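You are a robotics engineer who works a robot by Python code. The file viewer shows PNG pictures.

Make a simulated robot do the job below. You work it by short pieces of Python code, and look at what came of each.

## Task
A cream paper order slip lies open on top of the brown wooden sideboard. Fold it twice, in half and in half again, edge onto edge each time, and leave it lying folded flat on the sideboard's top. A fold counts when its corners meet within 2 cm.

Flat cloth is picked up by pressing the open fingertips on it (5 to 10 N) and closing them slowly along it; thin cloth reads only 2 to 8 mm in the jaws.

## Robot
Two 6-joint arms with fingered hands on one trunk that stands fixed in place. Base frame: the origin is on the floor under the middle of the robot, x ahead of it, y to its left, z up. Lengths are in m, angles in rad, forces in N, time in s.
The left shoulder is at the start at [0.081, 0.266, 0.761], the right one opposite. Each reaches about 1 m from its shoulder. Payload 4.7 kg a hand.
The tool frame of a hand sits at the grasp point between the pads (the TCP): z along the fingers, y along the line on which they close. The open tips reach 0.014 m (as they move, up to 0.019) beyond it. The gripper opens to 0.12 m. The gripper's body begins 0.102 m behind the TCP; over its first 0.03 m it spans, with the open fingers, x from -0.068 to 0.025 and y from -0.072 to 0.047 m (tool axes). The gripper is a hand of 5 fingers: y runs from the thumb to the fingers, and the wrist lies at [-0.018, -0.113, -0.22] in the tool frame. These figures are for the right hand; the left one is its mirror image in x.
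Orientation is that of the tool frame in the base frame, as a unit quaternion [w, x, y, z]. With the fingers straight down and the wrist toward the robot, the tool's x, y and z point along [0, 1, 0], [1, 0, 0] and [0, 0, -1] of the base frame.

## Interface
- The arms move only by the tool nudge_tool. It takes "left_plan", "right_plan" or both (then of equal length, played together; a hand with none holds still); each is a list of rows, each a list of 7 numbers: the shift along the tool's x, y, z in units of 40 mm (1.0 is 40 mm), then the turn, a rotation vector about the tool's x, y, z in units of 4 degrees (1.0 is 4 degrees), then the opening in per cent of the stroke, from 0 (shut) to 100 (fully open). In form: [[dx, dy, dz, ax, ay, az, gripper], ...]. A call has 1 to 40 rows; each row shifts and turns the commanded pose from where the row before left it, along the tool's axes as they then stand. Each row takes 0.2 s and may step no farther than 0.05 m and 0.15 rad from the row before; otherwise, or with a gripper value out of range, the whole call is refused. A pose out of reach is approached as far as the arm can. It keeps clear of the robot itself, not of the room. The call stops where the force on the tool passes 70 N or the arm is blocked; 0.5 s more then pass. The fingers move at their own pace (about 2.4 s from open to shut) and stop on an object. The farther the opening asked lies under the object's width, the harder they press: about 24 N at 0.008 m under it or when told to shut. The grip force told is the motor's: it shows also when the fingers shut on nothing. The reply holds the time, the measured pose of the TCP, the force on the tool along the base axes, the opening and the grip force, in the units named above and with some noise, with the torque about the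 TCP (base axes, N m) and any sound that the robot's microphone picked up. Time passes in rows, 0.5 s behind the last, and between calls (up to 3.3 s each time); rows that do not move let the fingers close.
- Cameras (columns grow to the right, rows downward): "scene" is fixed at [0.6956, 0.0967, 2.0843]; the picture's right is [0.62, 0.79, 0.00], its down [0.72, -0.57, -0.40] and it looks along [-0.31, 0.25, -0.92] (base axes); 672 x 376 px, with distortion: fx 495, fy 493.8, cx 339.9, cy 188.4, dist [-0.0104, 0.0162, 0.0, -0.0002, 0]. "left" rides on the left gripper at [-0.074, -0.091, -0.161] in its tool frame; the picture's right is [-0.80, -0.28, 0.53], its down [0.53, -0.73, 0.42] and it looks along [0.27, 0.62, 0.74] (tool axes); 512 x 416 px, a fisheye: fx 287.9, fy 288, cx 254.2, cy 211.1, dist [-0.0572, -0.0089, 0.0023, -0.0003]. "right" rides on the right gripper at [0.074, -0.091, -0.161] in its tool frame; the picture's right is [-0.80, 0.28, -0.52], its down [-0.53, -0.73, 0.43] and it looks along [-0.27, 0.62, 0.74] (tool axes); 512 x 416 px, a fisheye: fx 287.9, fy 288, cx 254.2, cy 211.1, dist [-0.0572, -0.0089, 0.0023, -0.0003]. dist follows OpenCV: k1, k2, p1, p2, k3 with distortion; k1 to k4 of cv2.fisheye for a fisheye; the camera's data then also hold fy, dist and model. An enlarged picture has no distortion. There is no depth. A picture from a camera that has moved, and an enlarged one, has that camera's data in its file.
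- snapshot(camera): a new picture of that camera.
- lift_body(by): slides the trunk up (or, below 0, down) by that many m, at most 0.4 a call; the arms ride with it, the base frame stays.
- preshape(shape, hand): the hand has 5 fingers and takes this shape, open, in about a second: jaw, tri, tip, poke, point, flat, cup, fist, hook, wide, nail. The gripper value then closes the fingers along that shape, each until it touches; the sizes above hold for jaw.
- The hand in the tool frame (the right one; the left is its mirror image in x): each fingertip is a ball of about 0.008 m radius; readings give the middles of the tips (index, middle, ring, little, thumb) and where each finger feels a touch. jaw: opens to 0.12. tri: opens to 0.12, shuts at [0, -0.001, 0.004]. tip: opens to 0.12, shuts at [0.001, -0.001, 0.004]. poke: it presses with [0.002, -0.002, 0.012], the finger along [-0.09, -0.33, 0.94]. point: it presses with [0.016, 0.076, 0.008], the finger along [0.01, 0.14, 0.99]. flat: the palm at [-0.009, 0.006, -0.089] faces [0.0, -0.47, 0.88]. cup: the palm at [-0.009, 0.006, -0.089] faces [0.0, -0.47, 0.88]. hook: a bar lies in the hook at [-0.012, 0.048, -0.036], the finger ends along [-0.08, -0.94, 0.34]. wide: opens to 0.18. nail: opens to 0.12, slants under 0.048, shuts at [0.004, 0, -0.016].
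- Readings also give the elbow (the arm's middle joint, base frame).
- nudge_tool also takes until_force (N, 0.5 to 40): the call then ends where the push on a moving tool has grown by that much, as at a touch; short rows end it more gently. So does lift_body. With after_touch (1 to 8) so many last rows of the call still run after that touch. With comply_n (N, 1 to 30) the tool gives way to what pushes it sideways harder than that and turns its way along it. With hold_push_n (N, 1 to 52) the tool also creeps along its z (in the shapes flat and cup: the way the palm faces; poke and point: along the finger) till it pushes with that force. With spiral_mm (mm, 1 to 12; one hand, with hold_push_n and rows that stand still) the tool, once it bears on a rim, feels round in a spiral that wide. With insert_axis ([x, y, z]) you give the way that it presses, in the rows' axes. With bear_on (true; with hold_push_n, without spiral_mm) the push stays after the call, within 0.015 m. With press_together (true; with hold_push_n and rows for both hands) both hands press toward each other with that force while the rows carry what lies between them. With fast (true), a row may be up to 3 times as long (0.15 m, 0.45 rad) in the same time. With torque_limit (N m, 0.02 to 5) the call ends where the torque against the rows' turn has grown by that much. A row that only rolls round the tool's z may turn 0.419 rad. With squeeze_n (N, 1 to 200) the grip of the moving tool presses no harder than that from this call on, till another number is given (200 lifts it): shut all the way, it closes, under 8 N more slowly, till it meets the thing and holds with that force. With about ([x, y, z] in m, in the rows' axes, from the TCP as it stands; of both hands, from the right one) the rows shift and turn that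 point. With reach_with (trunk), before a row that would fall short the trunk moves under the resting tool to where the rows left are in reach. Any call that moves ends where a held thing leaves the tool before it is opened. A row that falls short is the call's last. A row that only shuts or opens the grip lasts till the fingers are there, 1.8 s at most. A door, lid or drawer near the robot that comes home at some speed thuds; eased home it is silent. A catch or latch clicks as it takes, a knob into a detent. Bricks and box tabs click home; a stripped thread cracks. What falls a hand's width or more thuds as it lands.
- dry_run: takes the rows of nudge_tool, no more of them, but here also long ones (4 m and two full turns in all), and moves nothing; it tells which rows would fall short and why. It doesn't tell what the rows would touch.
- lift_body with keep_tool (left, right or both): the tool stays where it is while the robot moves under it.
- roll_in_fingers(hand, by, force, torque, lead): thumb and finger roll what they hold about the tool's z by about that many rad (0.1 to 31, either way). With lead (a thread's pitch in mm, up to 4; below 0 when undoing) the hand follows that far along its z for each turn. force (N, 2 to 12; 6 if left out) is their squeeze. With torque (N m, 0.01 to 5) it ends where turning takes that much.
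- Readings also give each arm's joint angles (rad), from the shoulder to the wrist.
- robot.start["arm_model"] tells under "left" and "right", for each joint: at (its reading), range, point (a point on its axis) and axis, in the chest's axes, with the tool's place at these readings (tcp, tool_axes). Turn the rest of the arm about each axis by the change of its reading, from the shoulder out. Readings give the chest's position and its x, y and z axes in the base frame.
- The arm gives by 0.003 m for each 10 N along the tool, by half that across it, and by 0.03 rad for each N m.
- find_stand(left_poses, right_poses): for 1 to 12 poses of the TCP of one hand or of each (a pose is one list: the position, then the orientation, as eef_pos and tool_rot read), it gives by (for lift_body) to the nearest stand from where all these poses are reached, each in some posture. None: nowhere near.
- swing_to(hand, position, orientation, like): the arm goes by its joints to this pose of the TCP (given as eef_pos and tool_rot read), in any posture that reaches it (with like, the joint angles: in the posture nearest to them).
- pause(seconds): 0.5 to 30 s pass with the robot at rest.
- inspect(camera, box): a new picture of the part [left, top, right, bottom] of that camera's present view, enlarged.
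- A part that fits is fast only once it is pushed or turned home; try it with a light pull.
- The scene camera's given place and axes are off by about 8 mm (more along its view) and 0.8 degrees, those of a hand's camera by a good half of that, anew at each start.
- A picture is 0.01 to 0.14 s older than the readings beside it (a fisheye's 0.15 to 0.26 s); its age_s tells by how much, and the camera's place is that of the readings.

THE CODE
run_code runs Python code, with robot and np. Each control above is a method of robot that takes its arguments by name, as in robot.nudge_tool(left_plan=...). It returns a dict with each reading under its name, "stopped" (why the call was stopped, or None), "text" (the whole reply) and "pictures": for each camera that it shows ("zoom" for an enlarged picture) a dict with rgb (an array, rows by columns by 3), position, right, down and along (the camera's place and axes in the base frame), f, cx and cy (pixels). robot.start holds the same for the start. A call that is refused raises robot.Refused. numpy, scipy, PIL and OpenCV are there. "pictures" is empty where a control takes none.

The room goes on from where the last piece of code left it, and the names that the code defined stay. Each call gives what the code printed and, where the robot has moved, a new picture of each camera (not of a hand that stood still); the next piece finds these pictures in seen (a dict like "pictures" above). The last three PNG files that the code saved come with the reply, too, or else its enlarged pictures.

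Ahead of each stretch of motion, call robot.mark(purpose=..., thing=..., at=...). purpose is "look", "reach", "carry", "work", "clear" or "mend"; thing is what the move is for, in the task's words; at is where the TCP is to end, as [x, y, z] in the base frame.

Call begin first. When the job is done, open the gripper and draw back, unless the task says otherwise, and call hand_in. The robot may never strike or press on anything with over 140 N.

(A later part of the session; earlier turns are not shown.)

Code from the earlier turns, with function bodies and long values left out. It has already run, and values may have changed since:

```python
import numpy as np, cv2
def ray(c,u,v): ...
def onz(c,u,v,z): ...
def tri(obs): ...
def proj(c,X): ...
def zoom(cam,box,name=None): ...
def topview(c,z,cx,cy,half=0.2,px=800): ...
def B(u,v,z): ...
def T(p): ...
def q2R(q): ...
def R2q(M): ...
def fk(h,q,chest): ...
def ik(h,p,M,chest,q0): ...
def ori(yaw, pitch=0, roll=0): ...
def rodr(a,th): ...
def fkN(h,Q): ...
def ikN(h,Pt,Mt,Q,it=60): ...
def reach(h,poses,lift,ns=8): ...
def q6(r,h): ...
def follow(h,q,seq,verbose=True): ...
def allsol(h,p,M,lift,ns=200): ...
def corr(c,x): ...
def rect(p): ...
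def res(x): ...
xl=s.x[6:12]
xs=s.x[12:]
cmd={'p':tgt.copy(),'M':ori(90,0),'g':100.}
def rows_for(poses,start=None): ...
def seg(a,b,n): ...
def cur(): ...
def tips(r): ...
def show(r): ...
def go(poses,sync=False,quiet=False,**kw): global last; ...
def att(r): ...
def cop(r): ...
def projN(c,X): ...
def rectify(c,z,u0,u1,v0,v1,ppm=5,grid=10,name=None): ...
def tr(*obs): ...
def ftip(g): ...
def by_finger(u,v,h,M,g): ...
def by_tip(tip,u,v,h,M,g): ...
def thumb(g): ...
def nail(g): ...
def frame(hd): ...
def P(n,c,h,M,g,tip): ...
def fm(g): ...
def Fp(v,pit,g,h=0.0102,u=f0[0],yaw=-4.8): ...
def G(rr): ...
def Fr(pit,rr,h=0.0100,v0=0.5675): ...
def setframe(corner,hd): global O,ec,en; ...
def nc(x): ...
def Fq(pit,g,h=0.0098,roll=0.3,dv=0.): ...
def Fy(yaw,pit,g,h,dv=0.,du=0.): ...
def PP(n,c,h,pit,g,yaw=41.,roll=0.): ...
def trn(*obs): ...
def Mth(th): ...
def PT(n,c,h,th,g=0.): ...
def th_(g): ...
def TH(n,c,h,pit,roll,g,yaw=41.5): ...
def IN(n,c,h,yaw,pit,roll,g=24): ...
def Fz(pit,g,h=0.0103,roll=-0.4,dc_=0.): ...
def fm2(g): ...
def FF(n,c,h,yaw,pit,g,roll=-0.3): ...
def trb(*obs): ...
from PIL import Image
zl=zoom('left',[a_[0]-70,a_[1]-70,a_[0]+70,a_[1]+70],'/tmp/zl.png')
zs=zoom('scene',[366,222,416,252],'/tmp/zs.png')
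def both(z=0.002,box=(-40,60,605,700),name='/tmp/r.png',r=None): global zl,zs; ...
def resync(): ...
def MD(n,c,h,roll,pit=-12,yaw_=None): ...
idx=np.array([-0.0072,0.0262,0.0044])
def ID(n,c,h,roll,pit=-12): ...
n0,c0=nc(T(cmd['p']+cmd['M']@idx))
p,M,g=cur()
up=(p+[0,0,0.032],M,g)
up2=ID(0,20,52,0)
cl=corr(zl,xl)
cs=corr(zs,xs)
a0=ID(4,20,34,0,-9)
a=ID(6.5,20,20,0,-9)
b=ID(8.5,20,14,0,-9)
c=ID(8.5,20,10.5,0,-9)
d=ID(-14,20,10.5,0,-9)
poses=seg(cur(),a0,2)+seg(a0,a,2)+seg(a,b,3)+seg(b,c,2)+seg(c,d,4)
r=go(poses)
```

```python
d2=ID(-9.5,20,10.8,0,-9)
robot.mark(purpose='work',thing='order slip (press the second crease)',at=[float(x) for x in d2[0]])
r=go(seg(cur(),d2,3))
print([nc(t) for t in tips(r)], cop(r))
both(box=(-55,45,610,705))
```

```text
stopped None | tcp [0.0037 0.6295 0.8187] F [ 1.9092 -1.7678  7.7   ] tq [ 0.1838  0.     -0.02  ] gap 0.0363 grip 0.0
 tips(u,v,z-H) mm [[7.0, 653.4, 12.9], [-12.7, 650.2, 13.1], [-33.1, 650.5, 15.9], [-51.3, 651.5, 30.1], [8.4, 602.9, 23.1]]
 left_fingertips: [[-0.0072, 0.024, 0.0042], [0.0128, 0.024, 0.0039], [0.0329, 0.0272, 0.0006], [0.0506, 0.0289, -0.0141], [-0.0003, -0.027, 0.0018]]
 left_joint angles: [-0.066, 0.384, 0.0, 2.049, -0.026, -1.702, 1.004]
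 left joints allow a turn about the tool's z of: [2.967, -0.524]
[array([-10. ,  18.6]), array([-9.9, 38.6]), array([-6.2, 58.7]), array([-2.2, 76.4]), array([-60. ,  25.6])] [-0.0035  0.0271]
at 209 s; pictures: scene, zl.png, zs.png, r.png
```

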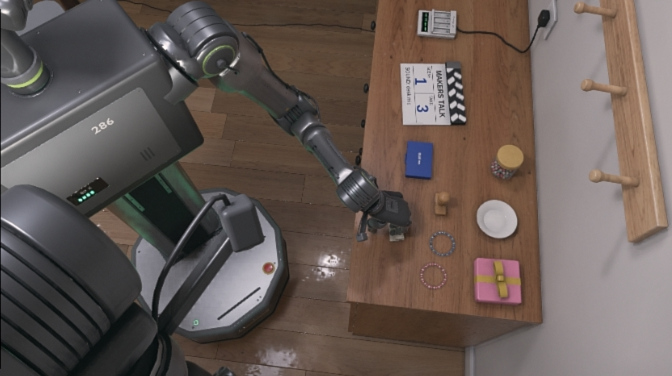

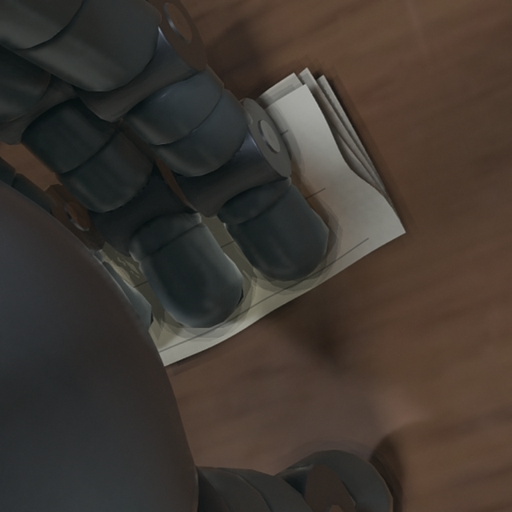

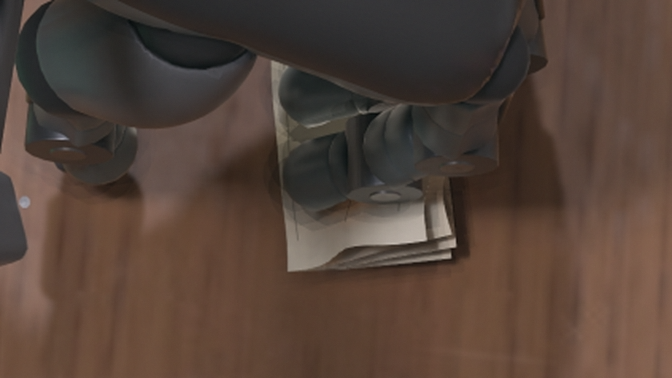

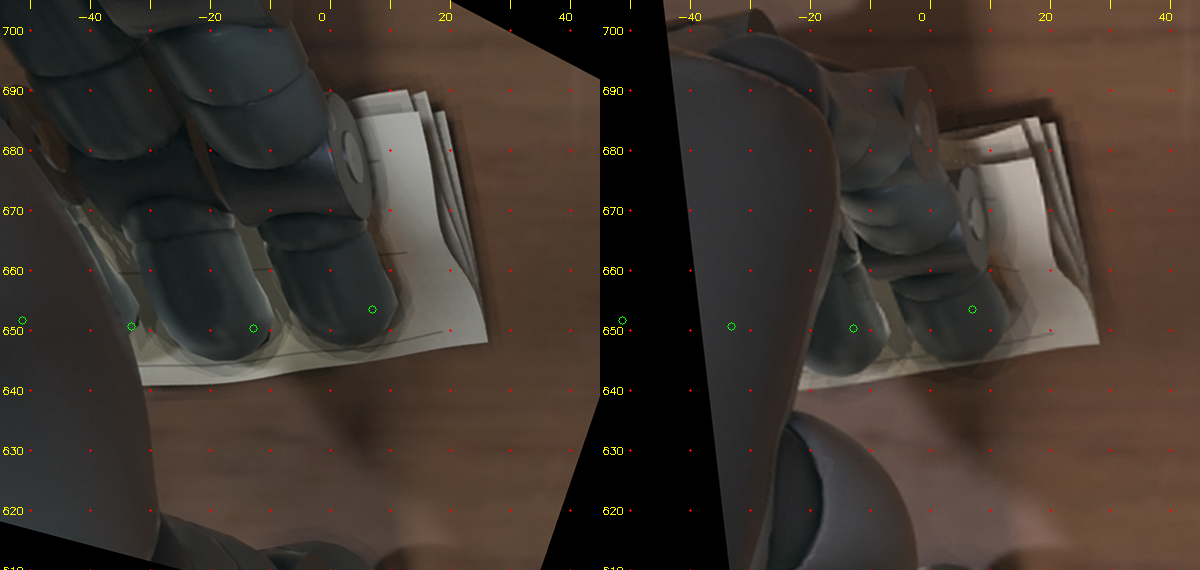

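```python
up=ID(-9.5,20,34,0,-9); up2=ID(-16,20,50,0,-9)
robot.mark(purpose='work',thing='order slip (press the second crease)',at=[float(x) for x in up2[0]])
r=go(seg(cur(),up,5)+seg(up,up2,2))
print([nc(t) for t in tips(r)])
both(box=(-55,45,610,705))
```

```text
stopped None | tcp [0.0048 0.623  0.8539] F [ 0.1414 -0.      0.6   ] tq [-0.0212 -0.0212 -0.03  ] gap 0.0366 grip 0.1
 tips(u,v,z-H) mm [[8.2, 648.2, 46.3], [-12.1, 646.5, 47.3], [-32.1, 643.9, 51.1], [-50.1, 645.0, 65.4], [9.5, 596.4, 58.5]]
 left_fingertips: [[-0.0075, 0.0256, 0.0055], [0.0128, 0.0271, 0.0044], [0.0329, 0.0272, 0.0006], [0.0506, 0.0289, -0.0141], [-0.0003, -0.027, 0.0018]]
 left_joint angles: [-0.044, 0.415, 0.0, 2.142, 0.007, -1.824, 1.018]
 left joints allow a turn about the tool's z of: [2.967, -0.175]
[array([-15.2,  18.3]), array([-13.6,  38.6]), array([-12.8,  58.7]), array([-8.8, 76.3]), array([-66.6,  25.5])]
at 211 s; pictures: scene, left, zl.png, zs.png, r.png
```

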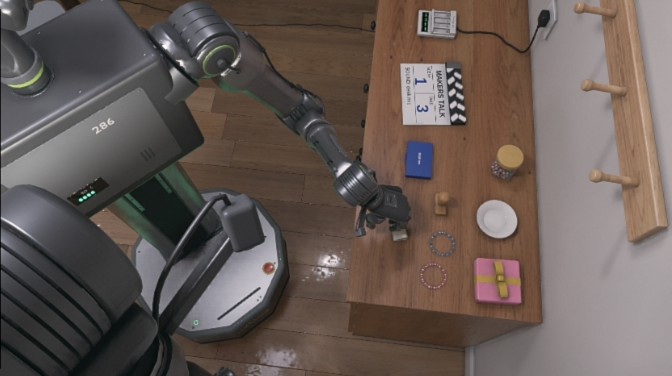

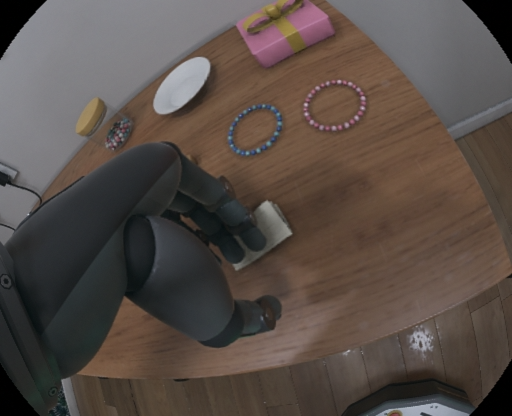

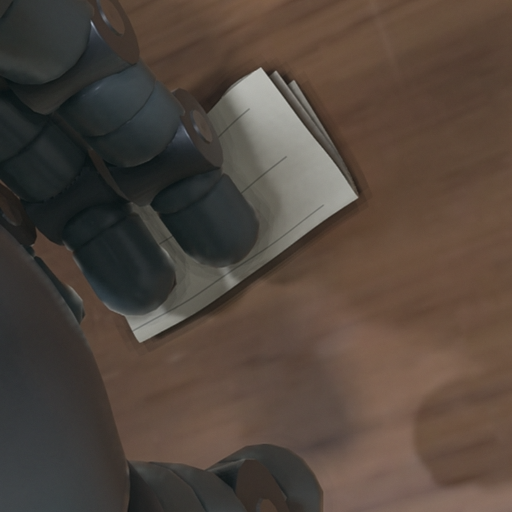

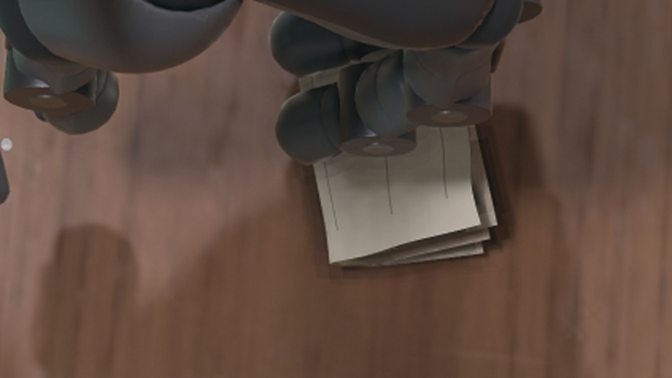

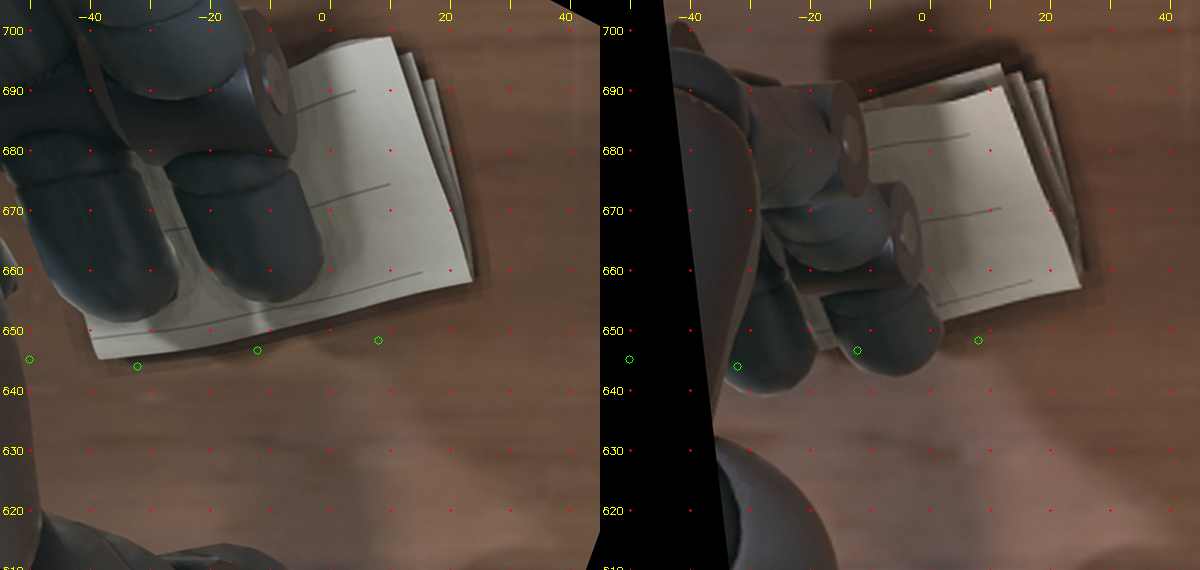

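```python
cl=corr(zl,xl); cs=corr(zs,xs)
for nm,pa,pb in [('crease',(358,197),(330,263)),('bottom',(294,80),(484,253)),('2nd',(275,71),(490,238)),('top',(261,68),(481,224)),('l1',(324,205),(338,230)),('l2',(286,156),(392,214)),('l3',(249,108),(447,197))]:
    print(nm,trb((cl,*pa),(cs,*pb)))
z3=zoom('scene',[392,229,412,244],'/tmp/a.png')
z2=zoom('left',[252,195,300,243],'/tmp/b.png')
```

```text
crease (array([ 25.1, 657.2,   4.3]), np.float64(0.7))
bottom (array([ 17.6, 692.2,   1. ]), np.float64(0.7))
2nd (array([ 16.3, 692.6,   8.7]), np.float64(0.8))
top (array([ 16.7, 689.2,  19. ]), np.float64(0.7))
l1 (array([ 17.2, 658.4,   5. ]), np.float64(0.8))
l2 (array([ 14.5, 669.6,  12.8]), np.float64(0.8))
l3 (array([ 11.4, 681.1,  19.4]), np.float64(0.6))
at 211 s; pictures: a.png, b.png
```

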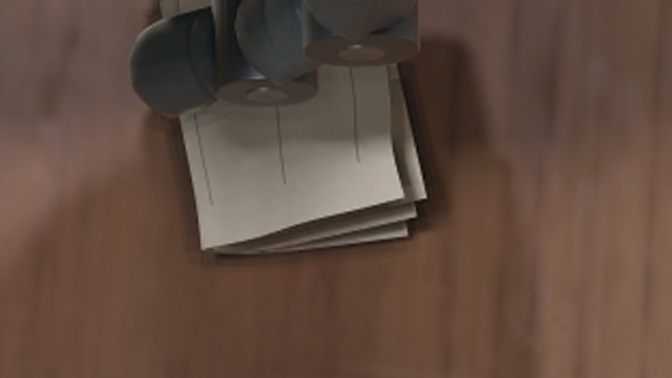

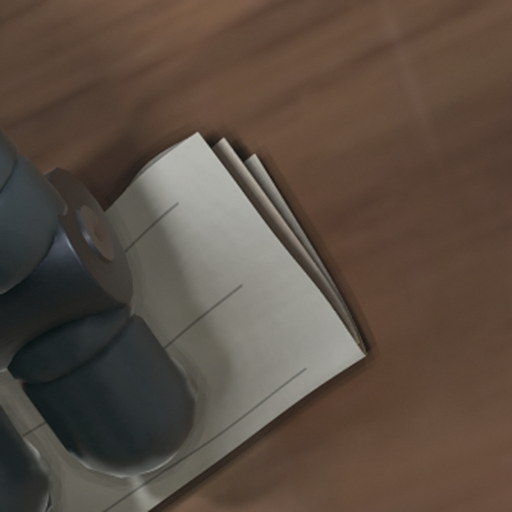

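```python
resync()
O=np.array([0.0248,0.6574]); en,ec=frame(-12.8); yaw=-12.8
a0=ID(3,19,33,0.5,-13); a=ID(4.5,19,20,0.5,-13); b=ID(7,19,14,0.5,-13); c=ID(7.3,19,10.5,0.5,-13)
poses=seg(cur(),a0,3)+seg(a0,a,2)+seg(a,b,3)+seg(b,c,2)
print(robot.dry_run(left_plan=rows_for(poses))['text'])
robot.mark(purpose='work',thing='order slip (press the second crease)',at=[float(x) for x in c[0]])
r=go(poses)
print([nc(t) for t in tips(r)], cop(r))
both(box=(-55,45,610,705))
```

```text
every row is in reach
left fingertips at the last pose, as now bent (base frame): [[0.47, 0.463, 0.808], [0.453, 0.475, 0.808], [0.437, 0.487, 0.813], [0.424, 0.5, 0.826], [0.436, 0.424, 0.822]]
stopped None | tcp [0.0028 0.6348 0.82  ] F [1.3435 0.9192 4.2   ] tq [ 0.0778 -0.0071 -0.01  ] gap 0.0371 grip 0.0
 tips(u,v,z-H) mm [[4.7, 659.1, 12.2], [-15.0, 655.7, 11.5], [-35.1, 653.4, 15.5], [-53.3, 654.4, 29.6], [9.0, 608.8, 26.3]]
 left_fingertips: [[-0.0072, 0.0249, 0.0042], [0.0128, 0.026, 0.0049], [0.0329, 0.0272, 0.0006], [0.0506, 0.0289, -0.0141], [-0.0003, -0.027, 0.0018]]
 left_joint angles: [-0.03, 0.433, 0.0, 2.014, 0.068, -1.765, 1.075]
 left joints allow a turn about the tool's z of: [2.967, -0.349]
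[array([ 6.2, 19.2]), array([ 7.1, 39.2]), array([ 9.4, 59.3]), array([14.4, 76.8]), array([-43.8,  26.2])] [-0.0028  0.0155]
at 214 s; pictures: scene, left, zl.png, zs.png, r.png
```

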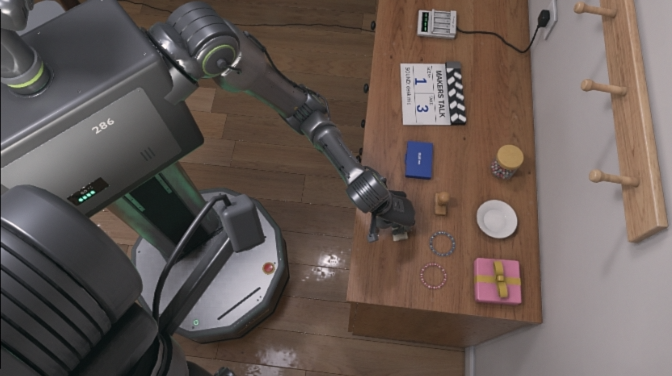

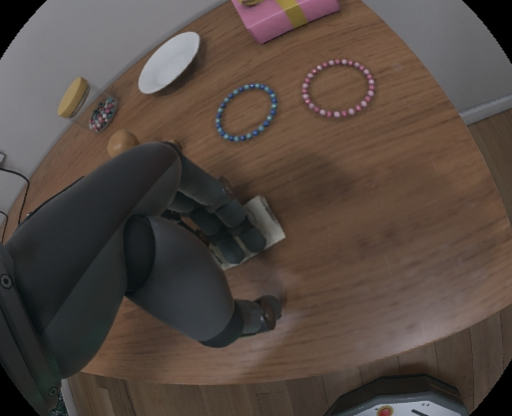

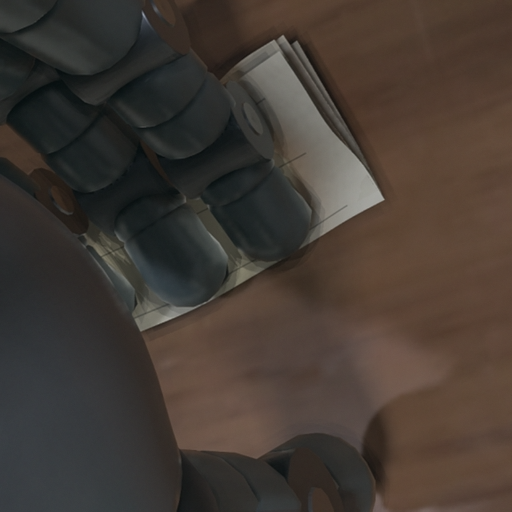

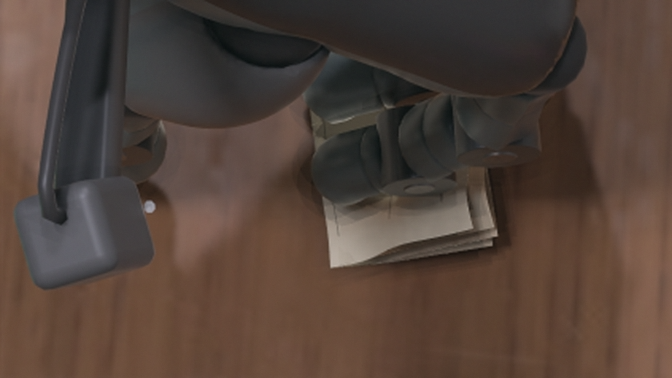

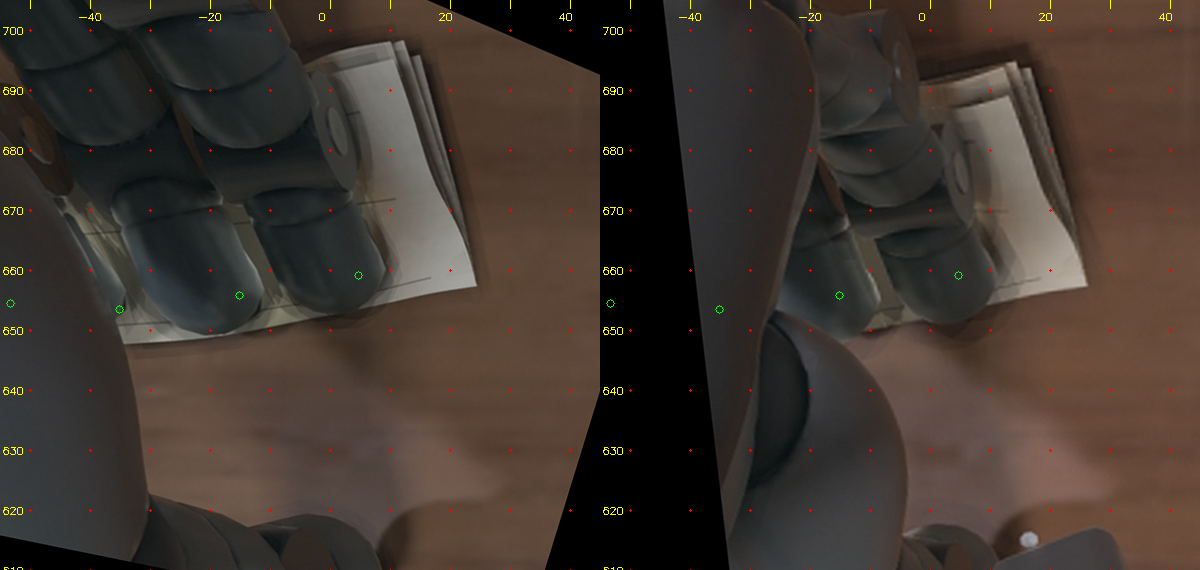

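```python
d=ID(9.6,19,10,0.5,-25); e=ID(8.2,19,-2,0.5,-25)
poses=seg(cur(),d,4)+seg(d,e,4)+[e]*3
print(robot.dry_run(left_plan=rows_for(poses))['text'])
robot.mark(purpose='work',thing='order slip (press the second crease)',at=[float(x) for x in d[0]])
r=go(poses)
print([nc(t) for t in tips(r)], cop(r))
both(box=(-55,45,610,705))
```

```text
every row is in reach
left fingertips at the last pose, as now bent (base frame): [[0.469, 0.464, 0.796], [0.453, 0.475, 0.796], [0.438, 0.488, 0.8], [0.427, 0.504, 0.812], [0.439, 0.428, 0.819]]
stopped None | tcp [0.0024 0.6405 0.823 ] F [-3.6062  0.495  31.7   ] tq [0.6152 0.1485 0.13  ] gap 0.036 grip 0.1
 tips(u,v,z-H) mm [[4.2, 661.0, 12.3], [-14.9, 659.1, 10.4], [-35.5, 658.5, 13.4], [-53.9, 661.1, 26.5], [8.2, 615.7, 34.2]]
 left_mean force: [-0.24, 4.46, 28.61]
 left_fingertips: [[-0.0062, 0.0231, 0.0037], [0.0129, 0.0259, 0.0046], [0.0332, 0.0282, 0.0004], [0.0506, 0.0289, -0.0141], [-0.0003, -0.027, 0.0018]]
 left_joint angles: [0.028, 0.55, 0.0, 1.908, 0.356, -1.791, 1.131]
 left joints allow a turn about the tool's z of: [2.793, -0.349]
[array([ 8.1, 19.3]), array([10.5, 38.3]), array([14.4, 58.6]), array([21. , 75.9]), array([-37. ,  25.5])] [-0.0036  0.02  ]
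at 217 s; pictures: scene, left, zl.png, zs.png, r.png
```

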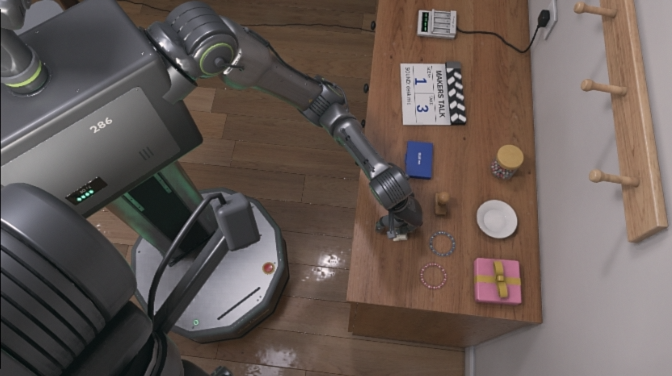

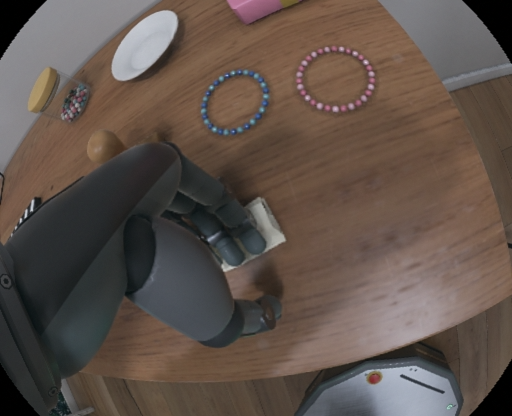

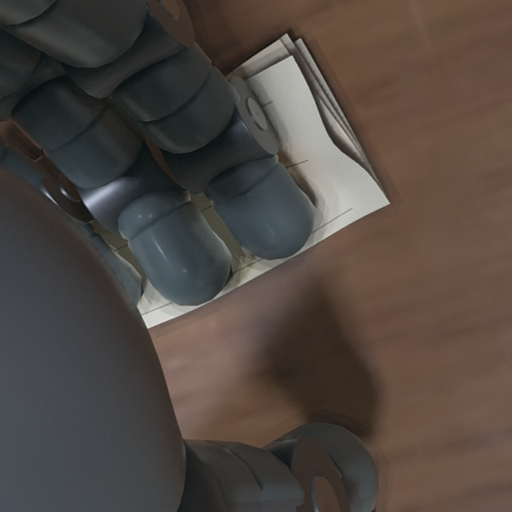

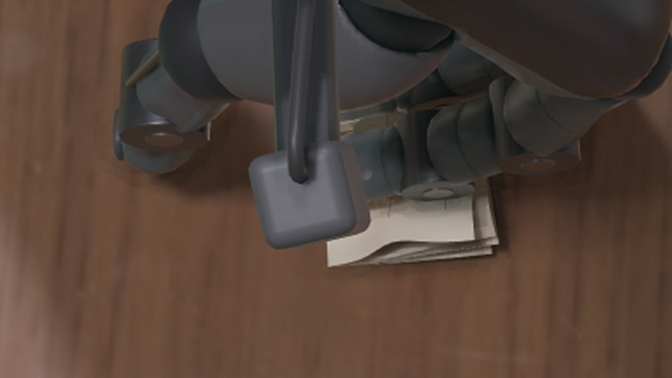

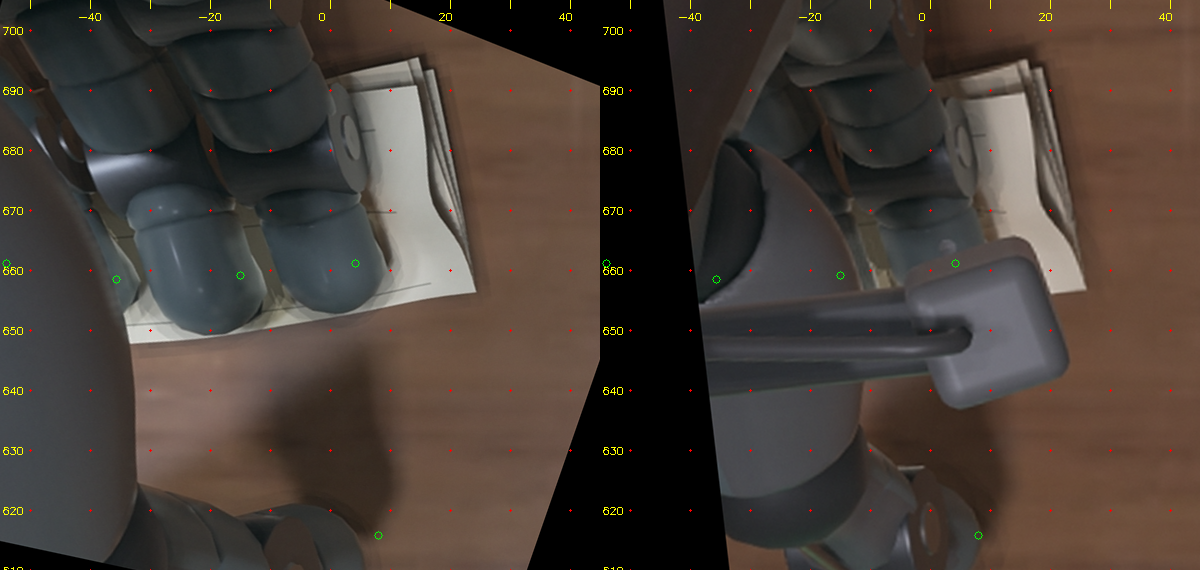

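```python
f=ID(9.6,19,13,0.5,-25); up=ID(9,19,34,0.5,-20); up2=ID(-4,23,52,0.5,-12)
robot.mark(purpose='work',thing='order slip (press the second crease)',at=[float(x) for x in up2[0]])
r=go(seg(cur(),f,4)+seg(f,up,4)+seg(up,up2,3))
print([nc(t) for t in tips(r)])
both(box=(-55,45,620,715))
```

```text
stopped None | tcp [0.0013 0.622  0.8587] F [-0.495  -0.7778  0.3   ] tq [-0.0283 -0.0141 -0.01  ] gap 0.037 grip 0.0
 tips(u,v,z-H) mm [[2.5, 646.7, 50.6], [-16.3, 644.4, 50.4], [-36.8, 641.3, 54.8], [-54.7, 641.7, 68.9], [7.3, 595.9, 64.7]]
 left_fingertips: [[-0.0066, 0.0255, 0.0047], [0.0123, 0.0273, 0.0047], [0.033, 0.0277, 0.0003], [0.0506, 0.0289, -0.0141], [-0.0003, -0.027, 0.0018]]
 left_joint angles: [-0.019, 0.45, 0.0, 2.131, 0.077, -1.892, 1.086]
 left joints allow a turn about the tool's z of: [2.967, -0.175]
[array([-5.5, 24.1]), array([-3.6, 43. ]), array([-2.1, 63.6]), array([ 2.3, 81. ]), array([-56.1,  30.7])]
at 219 s; pictures: scene, left, zl.png, zs.png, r.png
```

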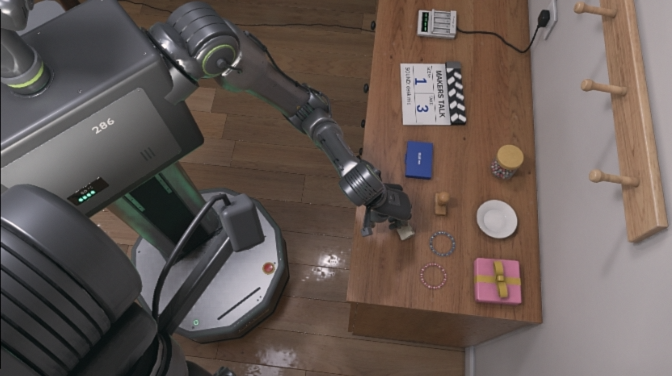

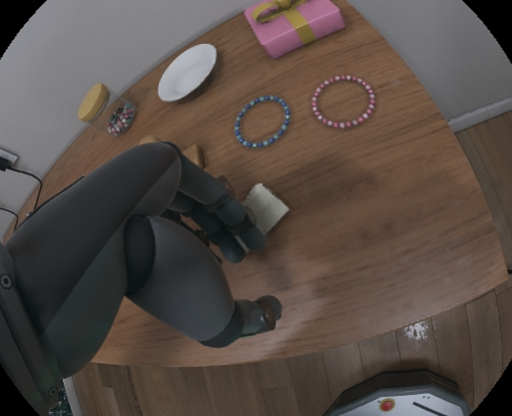

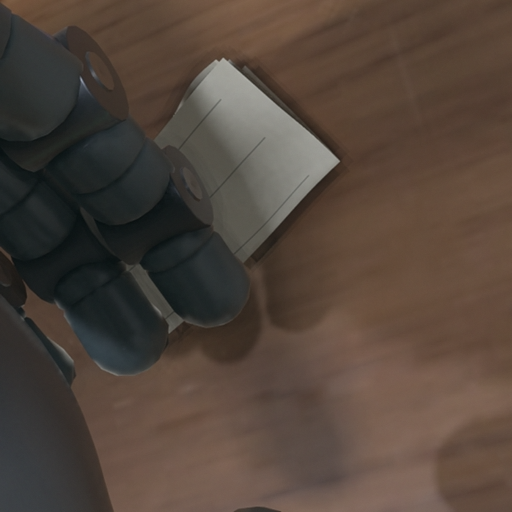

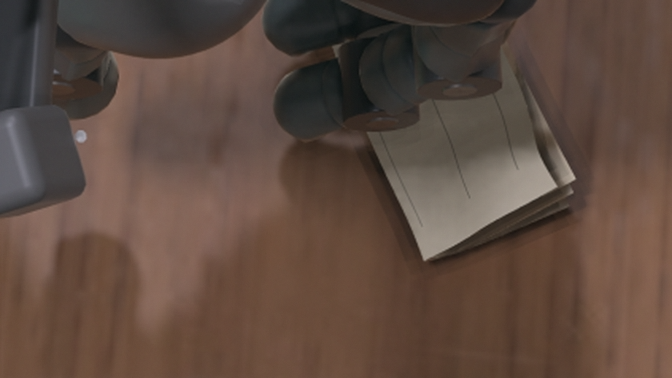

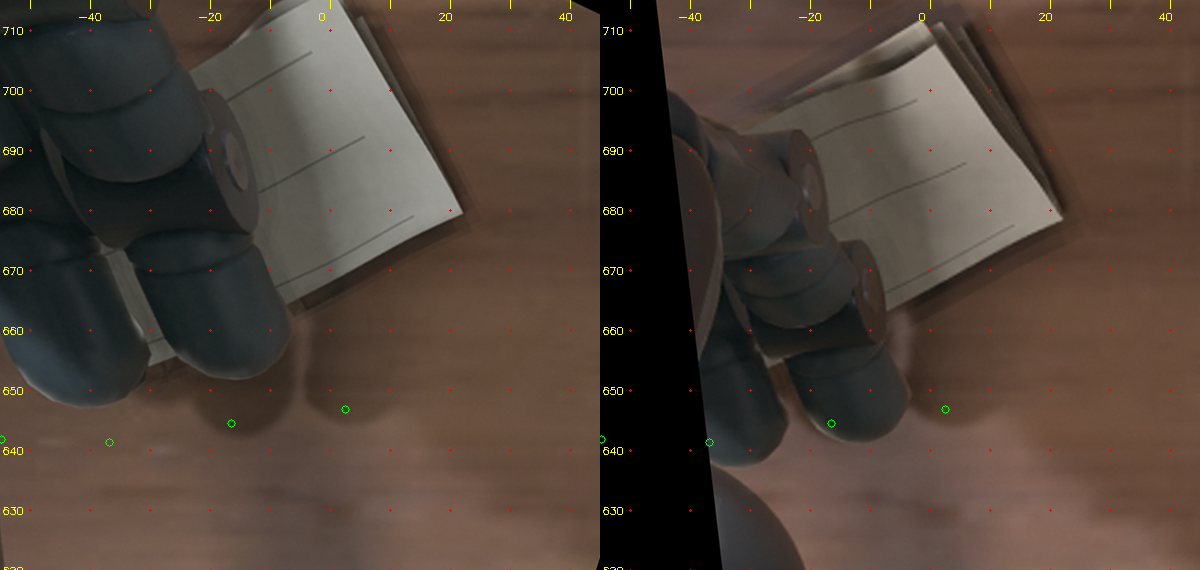

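```python
z3=zoom('scene',[398,228,417,242],'/tmp/a.png')
z2=zoom('left',[247,178,295,226],'/tmp/b.png')
cl=corr(zl,xl); cs=corr(zs,xs)
for nm,pa,pb in [('crease',(340,161),(424,261)),('bottom',(246,65),(571,207)),('top',(222,58),(558,186)),('l1',(309,175),(422,226)),('l2',(265,138),(470,198)),('l3',(221,99),(518,169))]:
    print(nm,trb((cl,*pa),(cs,*pb)))
```

```text
crease (array([ 23. , 678.4,   4.8]), np.float64(0.1))
bottom (array([  6.4, 710.9,   4.6]), np.float64(0.1))
top (array([  7.6, 705.6,  22.4]), np.float64(0.0))
l1 (array([ 15.5, 677.2,   6.7]), np.float64(0.0))
l2 (array([  9.7, 686.9,  13.4]), np.float64(0.0))
l3 (array([  4.4, 696.5,  21.5]), np.float64(0.2))
at 219 s; pictures: a.png, b.png
```

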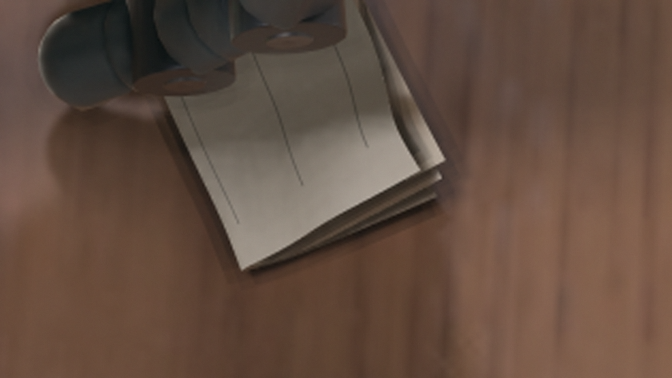

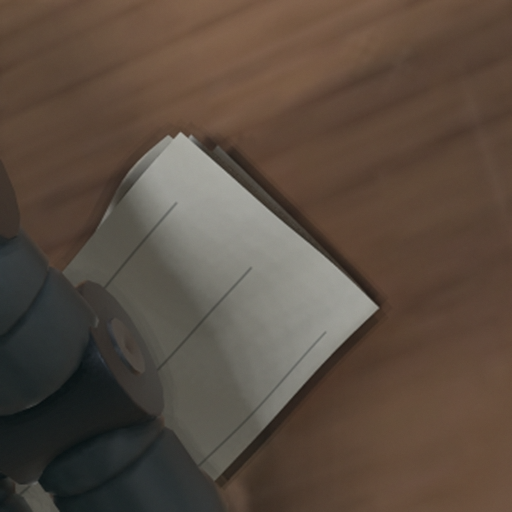

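```python
cl=corr(z2,xl); cs=corr(z3,xs)
O=np.array([0.023,0.6784]); en,ec=frame(-27)
for nm,pa,pb in [('crease',(379,307),(243,270)),('L1',(219,146),(437,196)),('L2',(192,135),(441,178)),('L3',(168,136),(444,160)),('L4',(181,132),(422,171))]:
    x,e_=trb((cl,*pa),(cs,*pb)); print(nm,x,e_,nc(x/1000))
im=Image.fromarray(z3['rgb']).crop((330,20,490,230)).resize((640,840),Image.BICUBIC)
im2=Image.fromarray(z2['rgb']).crop((60,100,260,300)).resize((840,840),Image.BICUBIC)
from PIL import ImageEnhance
o=np.hstack([np.array(ImageEnhance.Brightness(i).enhance(1.5)) for i in (im,im2)]); Image.fromarray(o).save('/tmp/c.png')
```

```text
crease [ 22.7 678.8   3.8] 0.0 [0.5 0.1]
L1 [  6.3 710.7   4.6] 0.2 [36.4  0.2]
L2 [  5.2 710.4  11.5] 0.1 [36.6  1.3]
L3 [  2.7 710.4  14. ] 0.1 [37.7  3.6]
L4 [  7.7 705.9  21.7] 0.1 [31.4  1.1]
at 219 s; pictures: c.png
```

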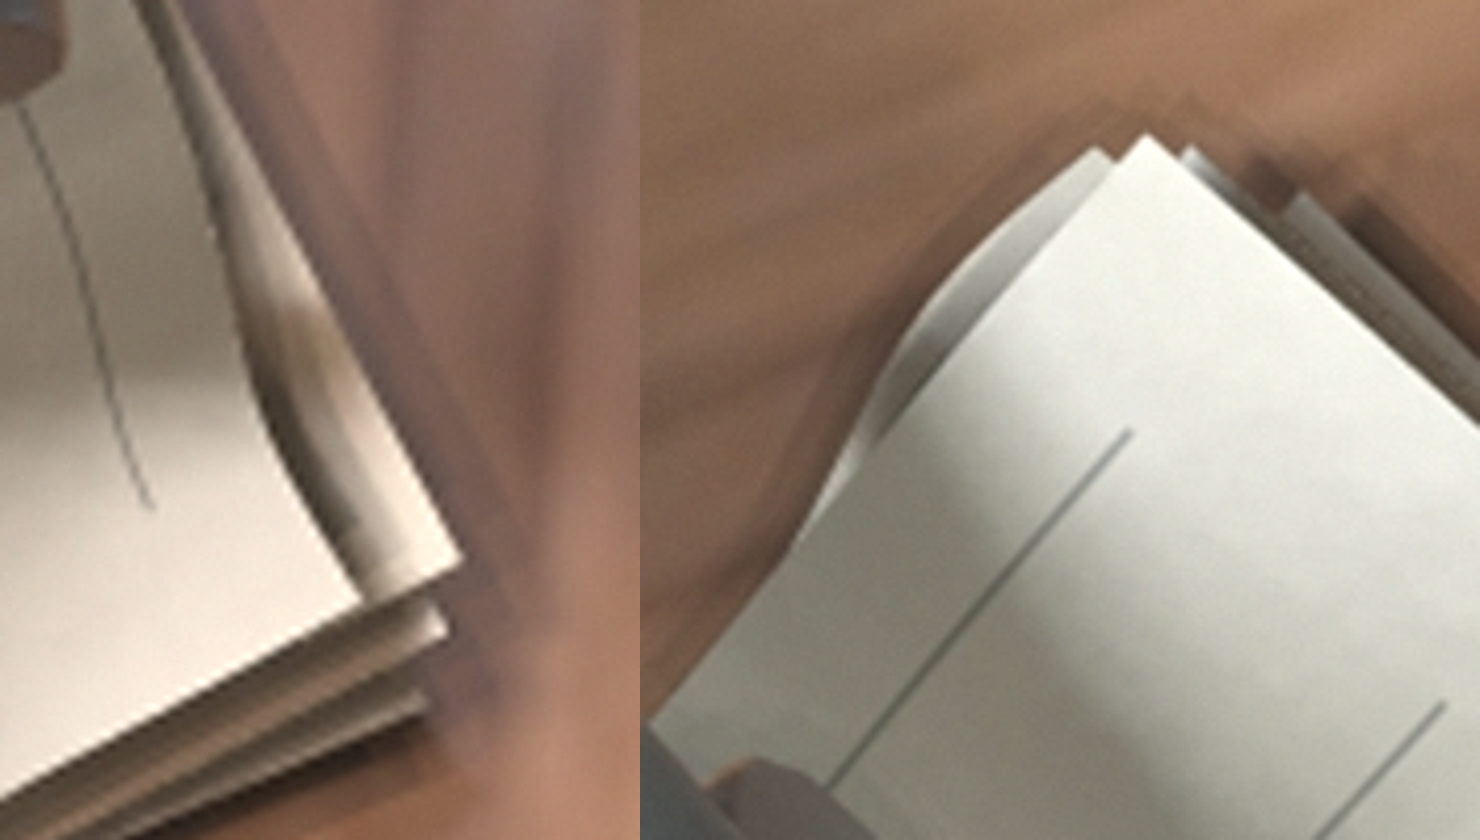

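```python
resync()
yaw=-18
a0=ID(20,12,44,7,-8); a=ID(24.5,12,31,7,-8); b=ID(30,11.5,14.5,7,-8); c=ID(30.5,11.5,10,7,-8)
poses=seg(cur(),a0,3)+seg(a0,a,2)+seg(a,b,5)+seg(b,c,2)
print(robot.dry_run(left_plan=rows_for(poses))['text'])
robot.mark(purpose='work',thing='order slip (smooth it flat)',at=[float(x) for x in c[0]])
r=go(poses)
print([nc(t) for t in tips(r)], cop(r))
both(box=(-55,45,630,725))
```

```text
every row is in reach
left fingertips at the last pose, as now bent (base frame): [[0.495, 0.496, 0.808], [0.478, 0.506, 0.81], [0.461, 0.516, 0.817], [0.449, 0.527, 0.833], [0.465, 0.453, 0.818]]
stopped None | tcp [0.0004 0.6749 0.8196] F [-0.0707  0.495   4.    ] tq [ 0.0707 -0.0141  0.    ] gap 0.0372 grip 0.1
 tips(u,v,z-H) mm [[-1.5, 700.0, 12.6], [-20.0, 696.2, 14.6], [-39.4, 691.3, 21.4], [-55.5, 689.7, 37.5], [8.9, 649.2, 23.6]]
 left_fingertips: [[-0.0066, 0.0255, 0.0047], [0.0123, 0.0273, 0.0047], [0.033, 0.0277, 0.0003], [0.0506, 0.0289, -0.0141], [-0.0003, -0.027, 0.0018]]
 left_joint angles: [0.065, 0.401, 0.0, 1.895, -0.101, -1.82, 1.04]
 left joints allow a turn about the tool's z of: [2.967, -0.349]
[array([30.4, 12. ]), array([35.3, 30.2]), array([39.8, 49.8]), array([45.7, 64.8]), array([-19.6,  25.8])] [0.0038 0.0159]
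at 222 s; pictures: scene, left, zl.png, zs.png, r.png
```

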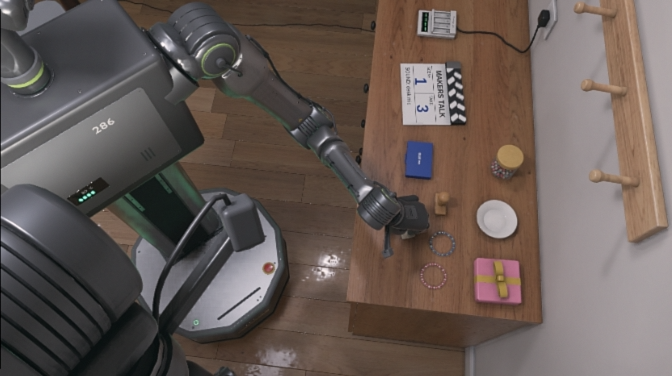

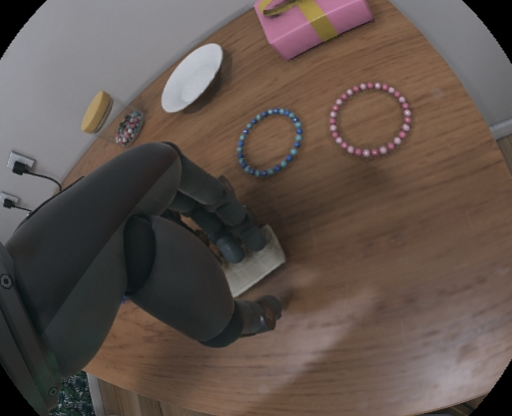

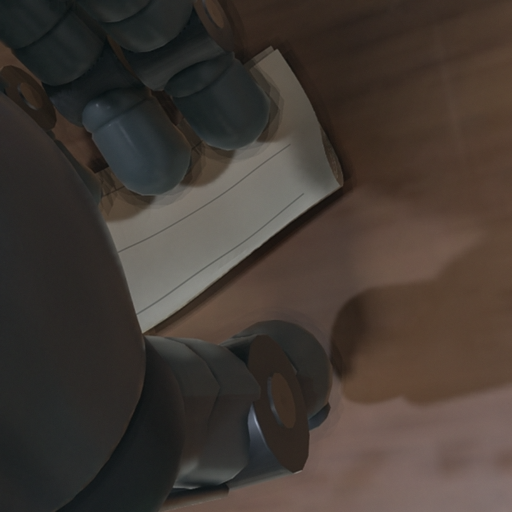

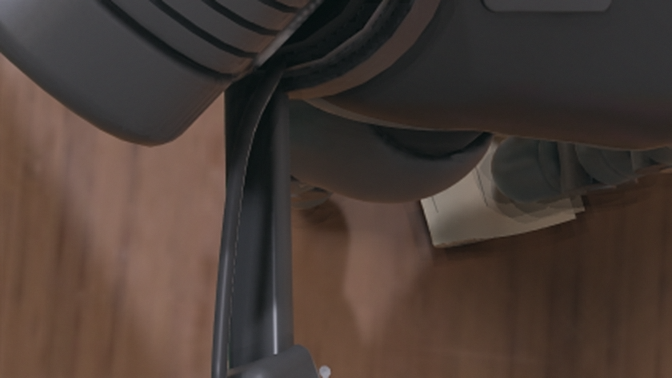

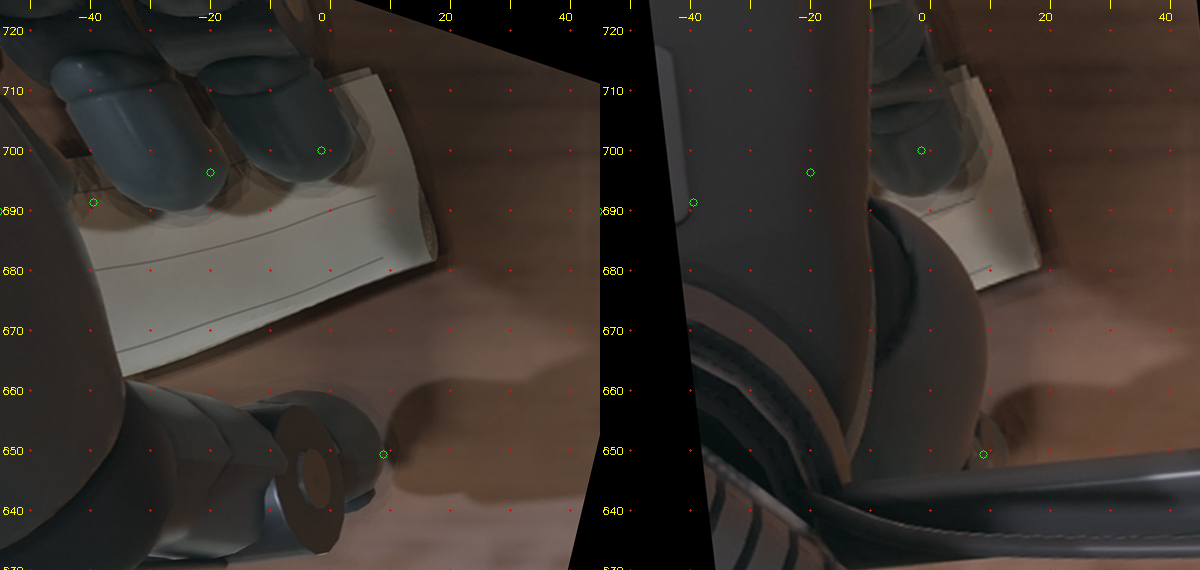

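```python
d=ID(30,11.5,1.5,8,-8); e=ID(31.5,11,1.5,8,-19)
poses=seg(cur(),d,3)+[d]*2+seg(d,e,4)+[e]*2
robot.mark(purpose='work',thing='order slip (smooth it flat)',at=[float(x) for x in e[0]])
r=go(poses)
print([nc(t) for t in tips(r)], cop(r))
both(box=(-55,45,630,725),name='/tmp/r0.png')
f=ID(32,11.5,14,7,-17); up=ID(27,12,33,5,-12); up2=ID(-8,24,54,0,-10)
r=go(seg(cur(),f,4)+seg(f,up,4)+seg(up,ID(20,14,48,3,-11),2)+seg(ID(20,14,48,3,-11),up2,3))
print([nc(t) for t in tips(r)])
both(box=(-55,45,630,725))
```

```text
stopped None | tcp [-0.0003  0.6802  0.8225] F [-3.0406 -0.6364 23.4   ] tq [0.396  0.0141 0.07  ] gap 0.0363 grip 0.0
 tips(u,v,z-H) mm [[-0.4, 701.9, 12.4], [-21.9, 698.3, 13.1], [-39.9, 696.5, 20.1], [-56.5, 697.7, 35.6], [7.9, 655.3, 31.1]]
 left_mean force: [-1.59, 2.74, 21.52]
 left_fingertips: [[-0.0072, 0.0234, 0.0042], [0.0143, 0.0262, 0.0056], [0.033, 0.0277, 0.0003], [0.0506, 0.0289, -0.0141], [-0.0003, -0.027, 0.0018]]
 left_touch: [[-0.0114, 0.0237, 0.0144], -, -, -, -]
 left_joint angles: [0.12, 0.506, 0.0, 1.803, 0.162, -1.868, 1.075]
 left joints allow a turn about the tool's z of: [2.793, -0.175]
[array([31.6, 10.2]), array([38.1, 30.9]), array([44.7, 47.9]), array([53.3, 62.1]), array([-13.7,  24. ])] [0.0013 0.0179]
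stopped None | tcp [0.0053 0.6348 0.8617] F [-0.7778 -0.6364  0.    ] tq [0.0212 0.0212 0.    ] gap 0.0375 grip 0.0
 tips(u,v,z-H) mm [[4.0, 661.4, 53.9], [-15.0, 654.3, 54.0], [-34.4, 650.6, 58.5], [-52.3, 648.7, 72.4], [13.1, 608.4, 65.7]]
 left_fingertips: [[-0.0069, 0.0271, 0.0051], [0.0134, 0.0261, 0.0051], [0.033, 0.0277, 0.0003], [0.0506, 0.0289, -0.0141], [0.0006, -0.0274, 0.0029]]
 left_joint angles: [0.005, 0.431, 0.0, 2.112, 0.009, -1.906, 1.145]
 left joints allow a turn about the tool's z of: [3.142, -0.175]
[array([-6.5, 24.7]), array([-4.2, 44.9]), array([ 1.3, 63.8]), array([ 7.8, 80.6]), array([-57.9,  40.6])]
at 228 s; pictures: scene, left, zl.png, zs.png, r.png
```

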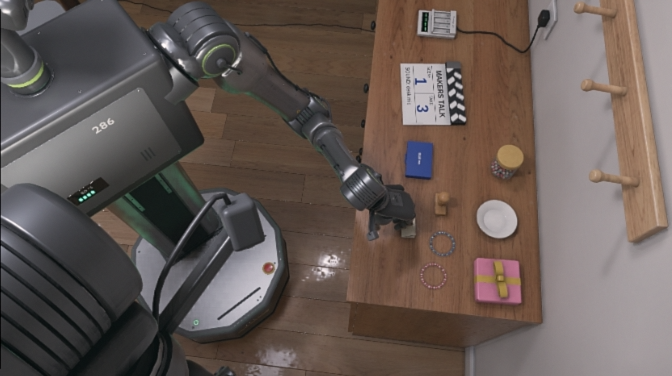

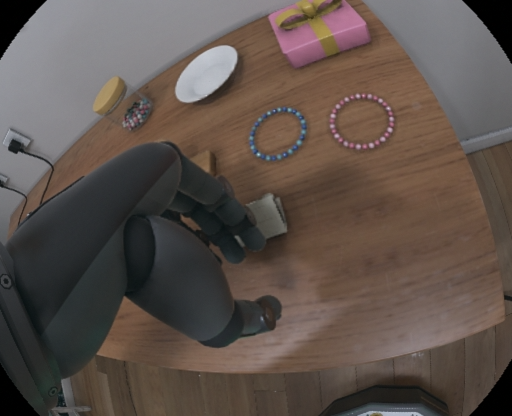

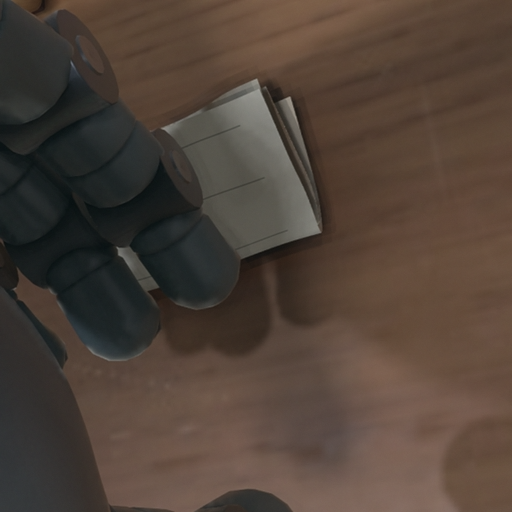

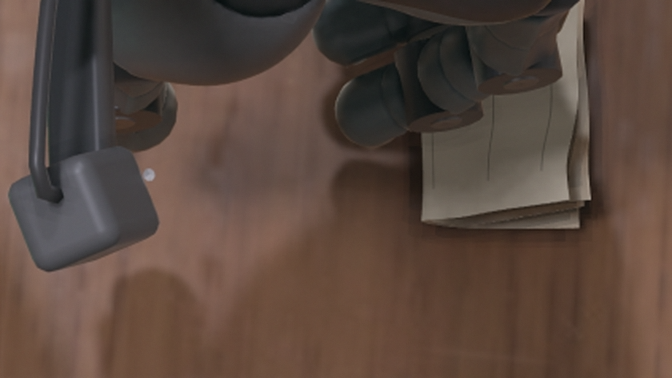

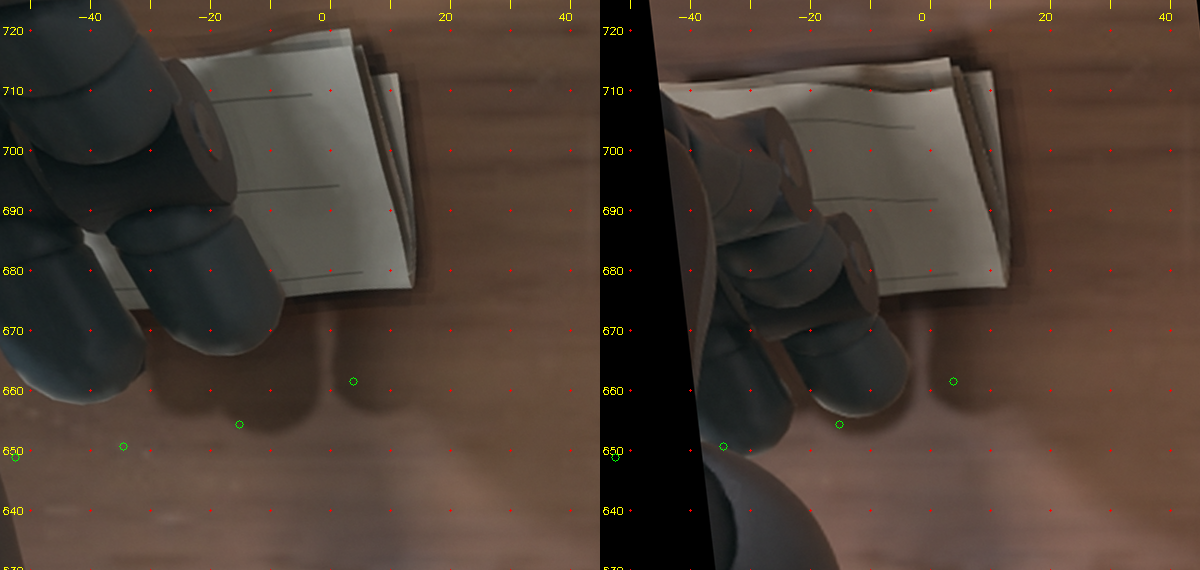

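```python
z3=zoom('scene',[398,227,417,241],'/tmp/a.png')
z2=zoom('left',[247,188,297,238],'/tmp/b.png')
```

```text
at 228 s; pictures: a.png, b.png
```

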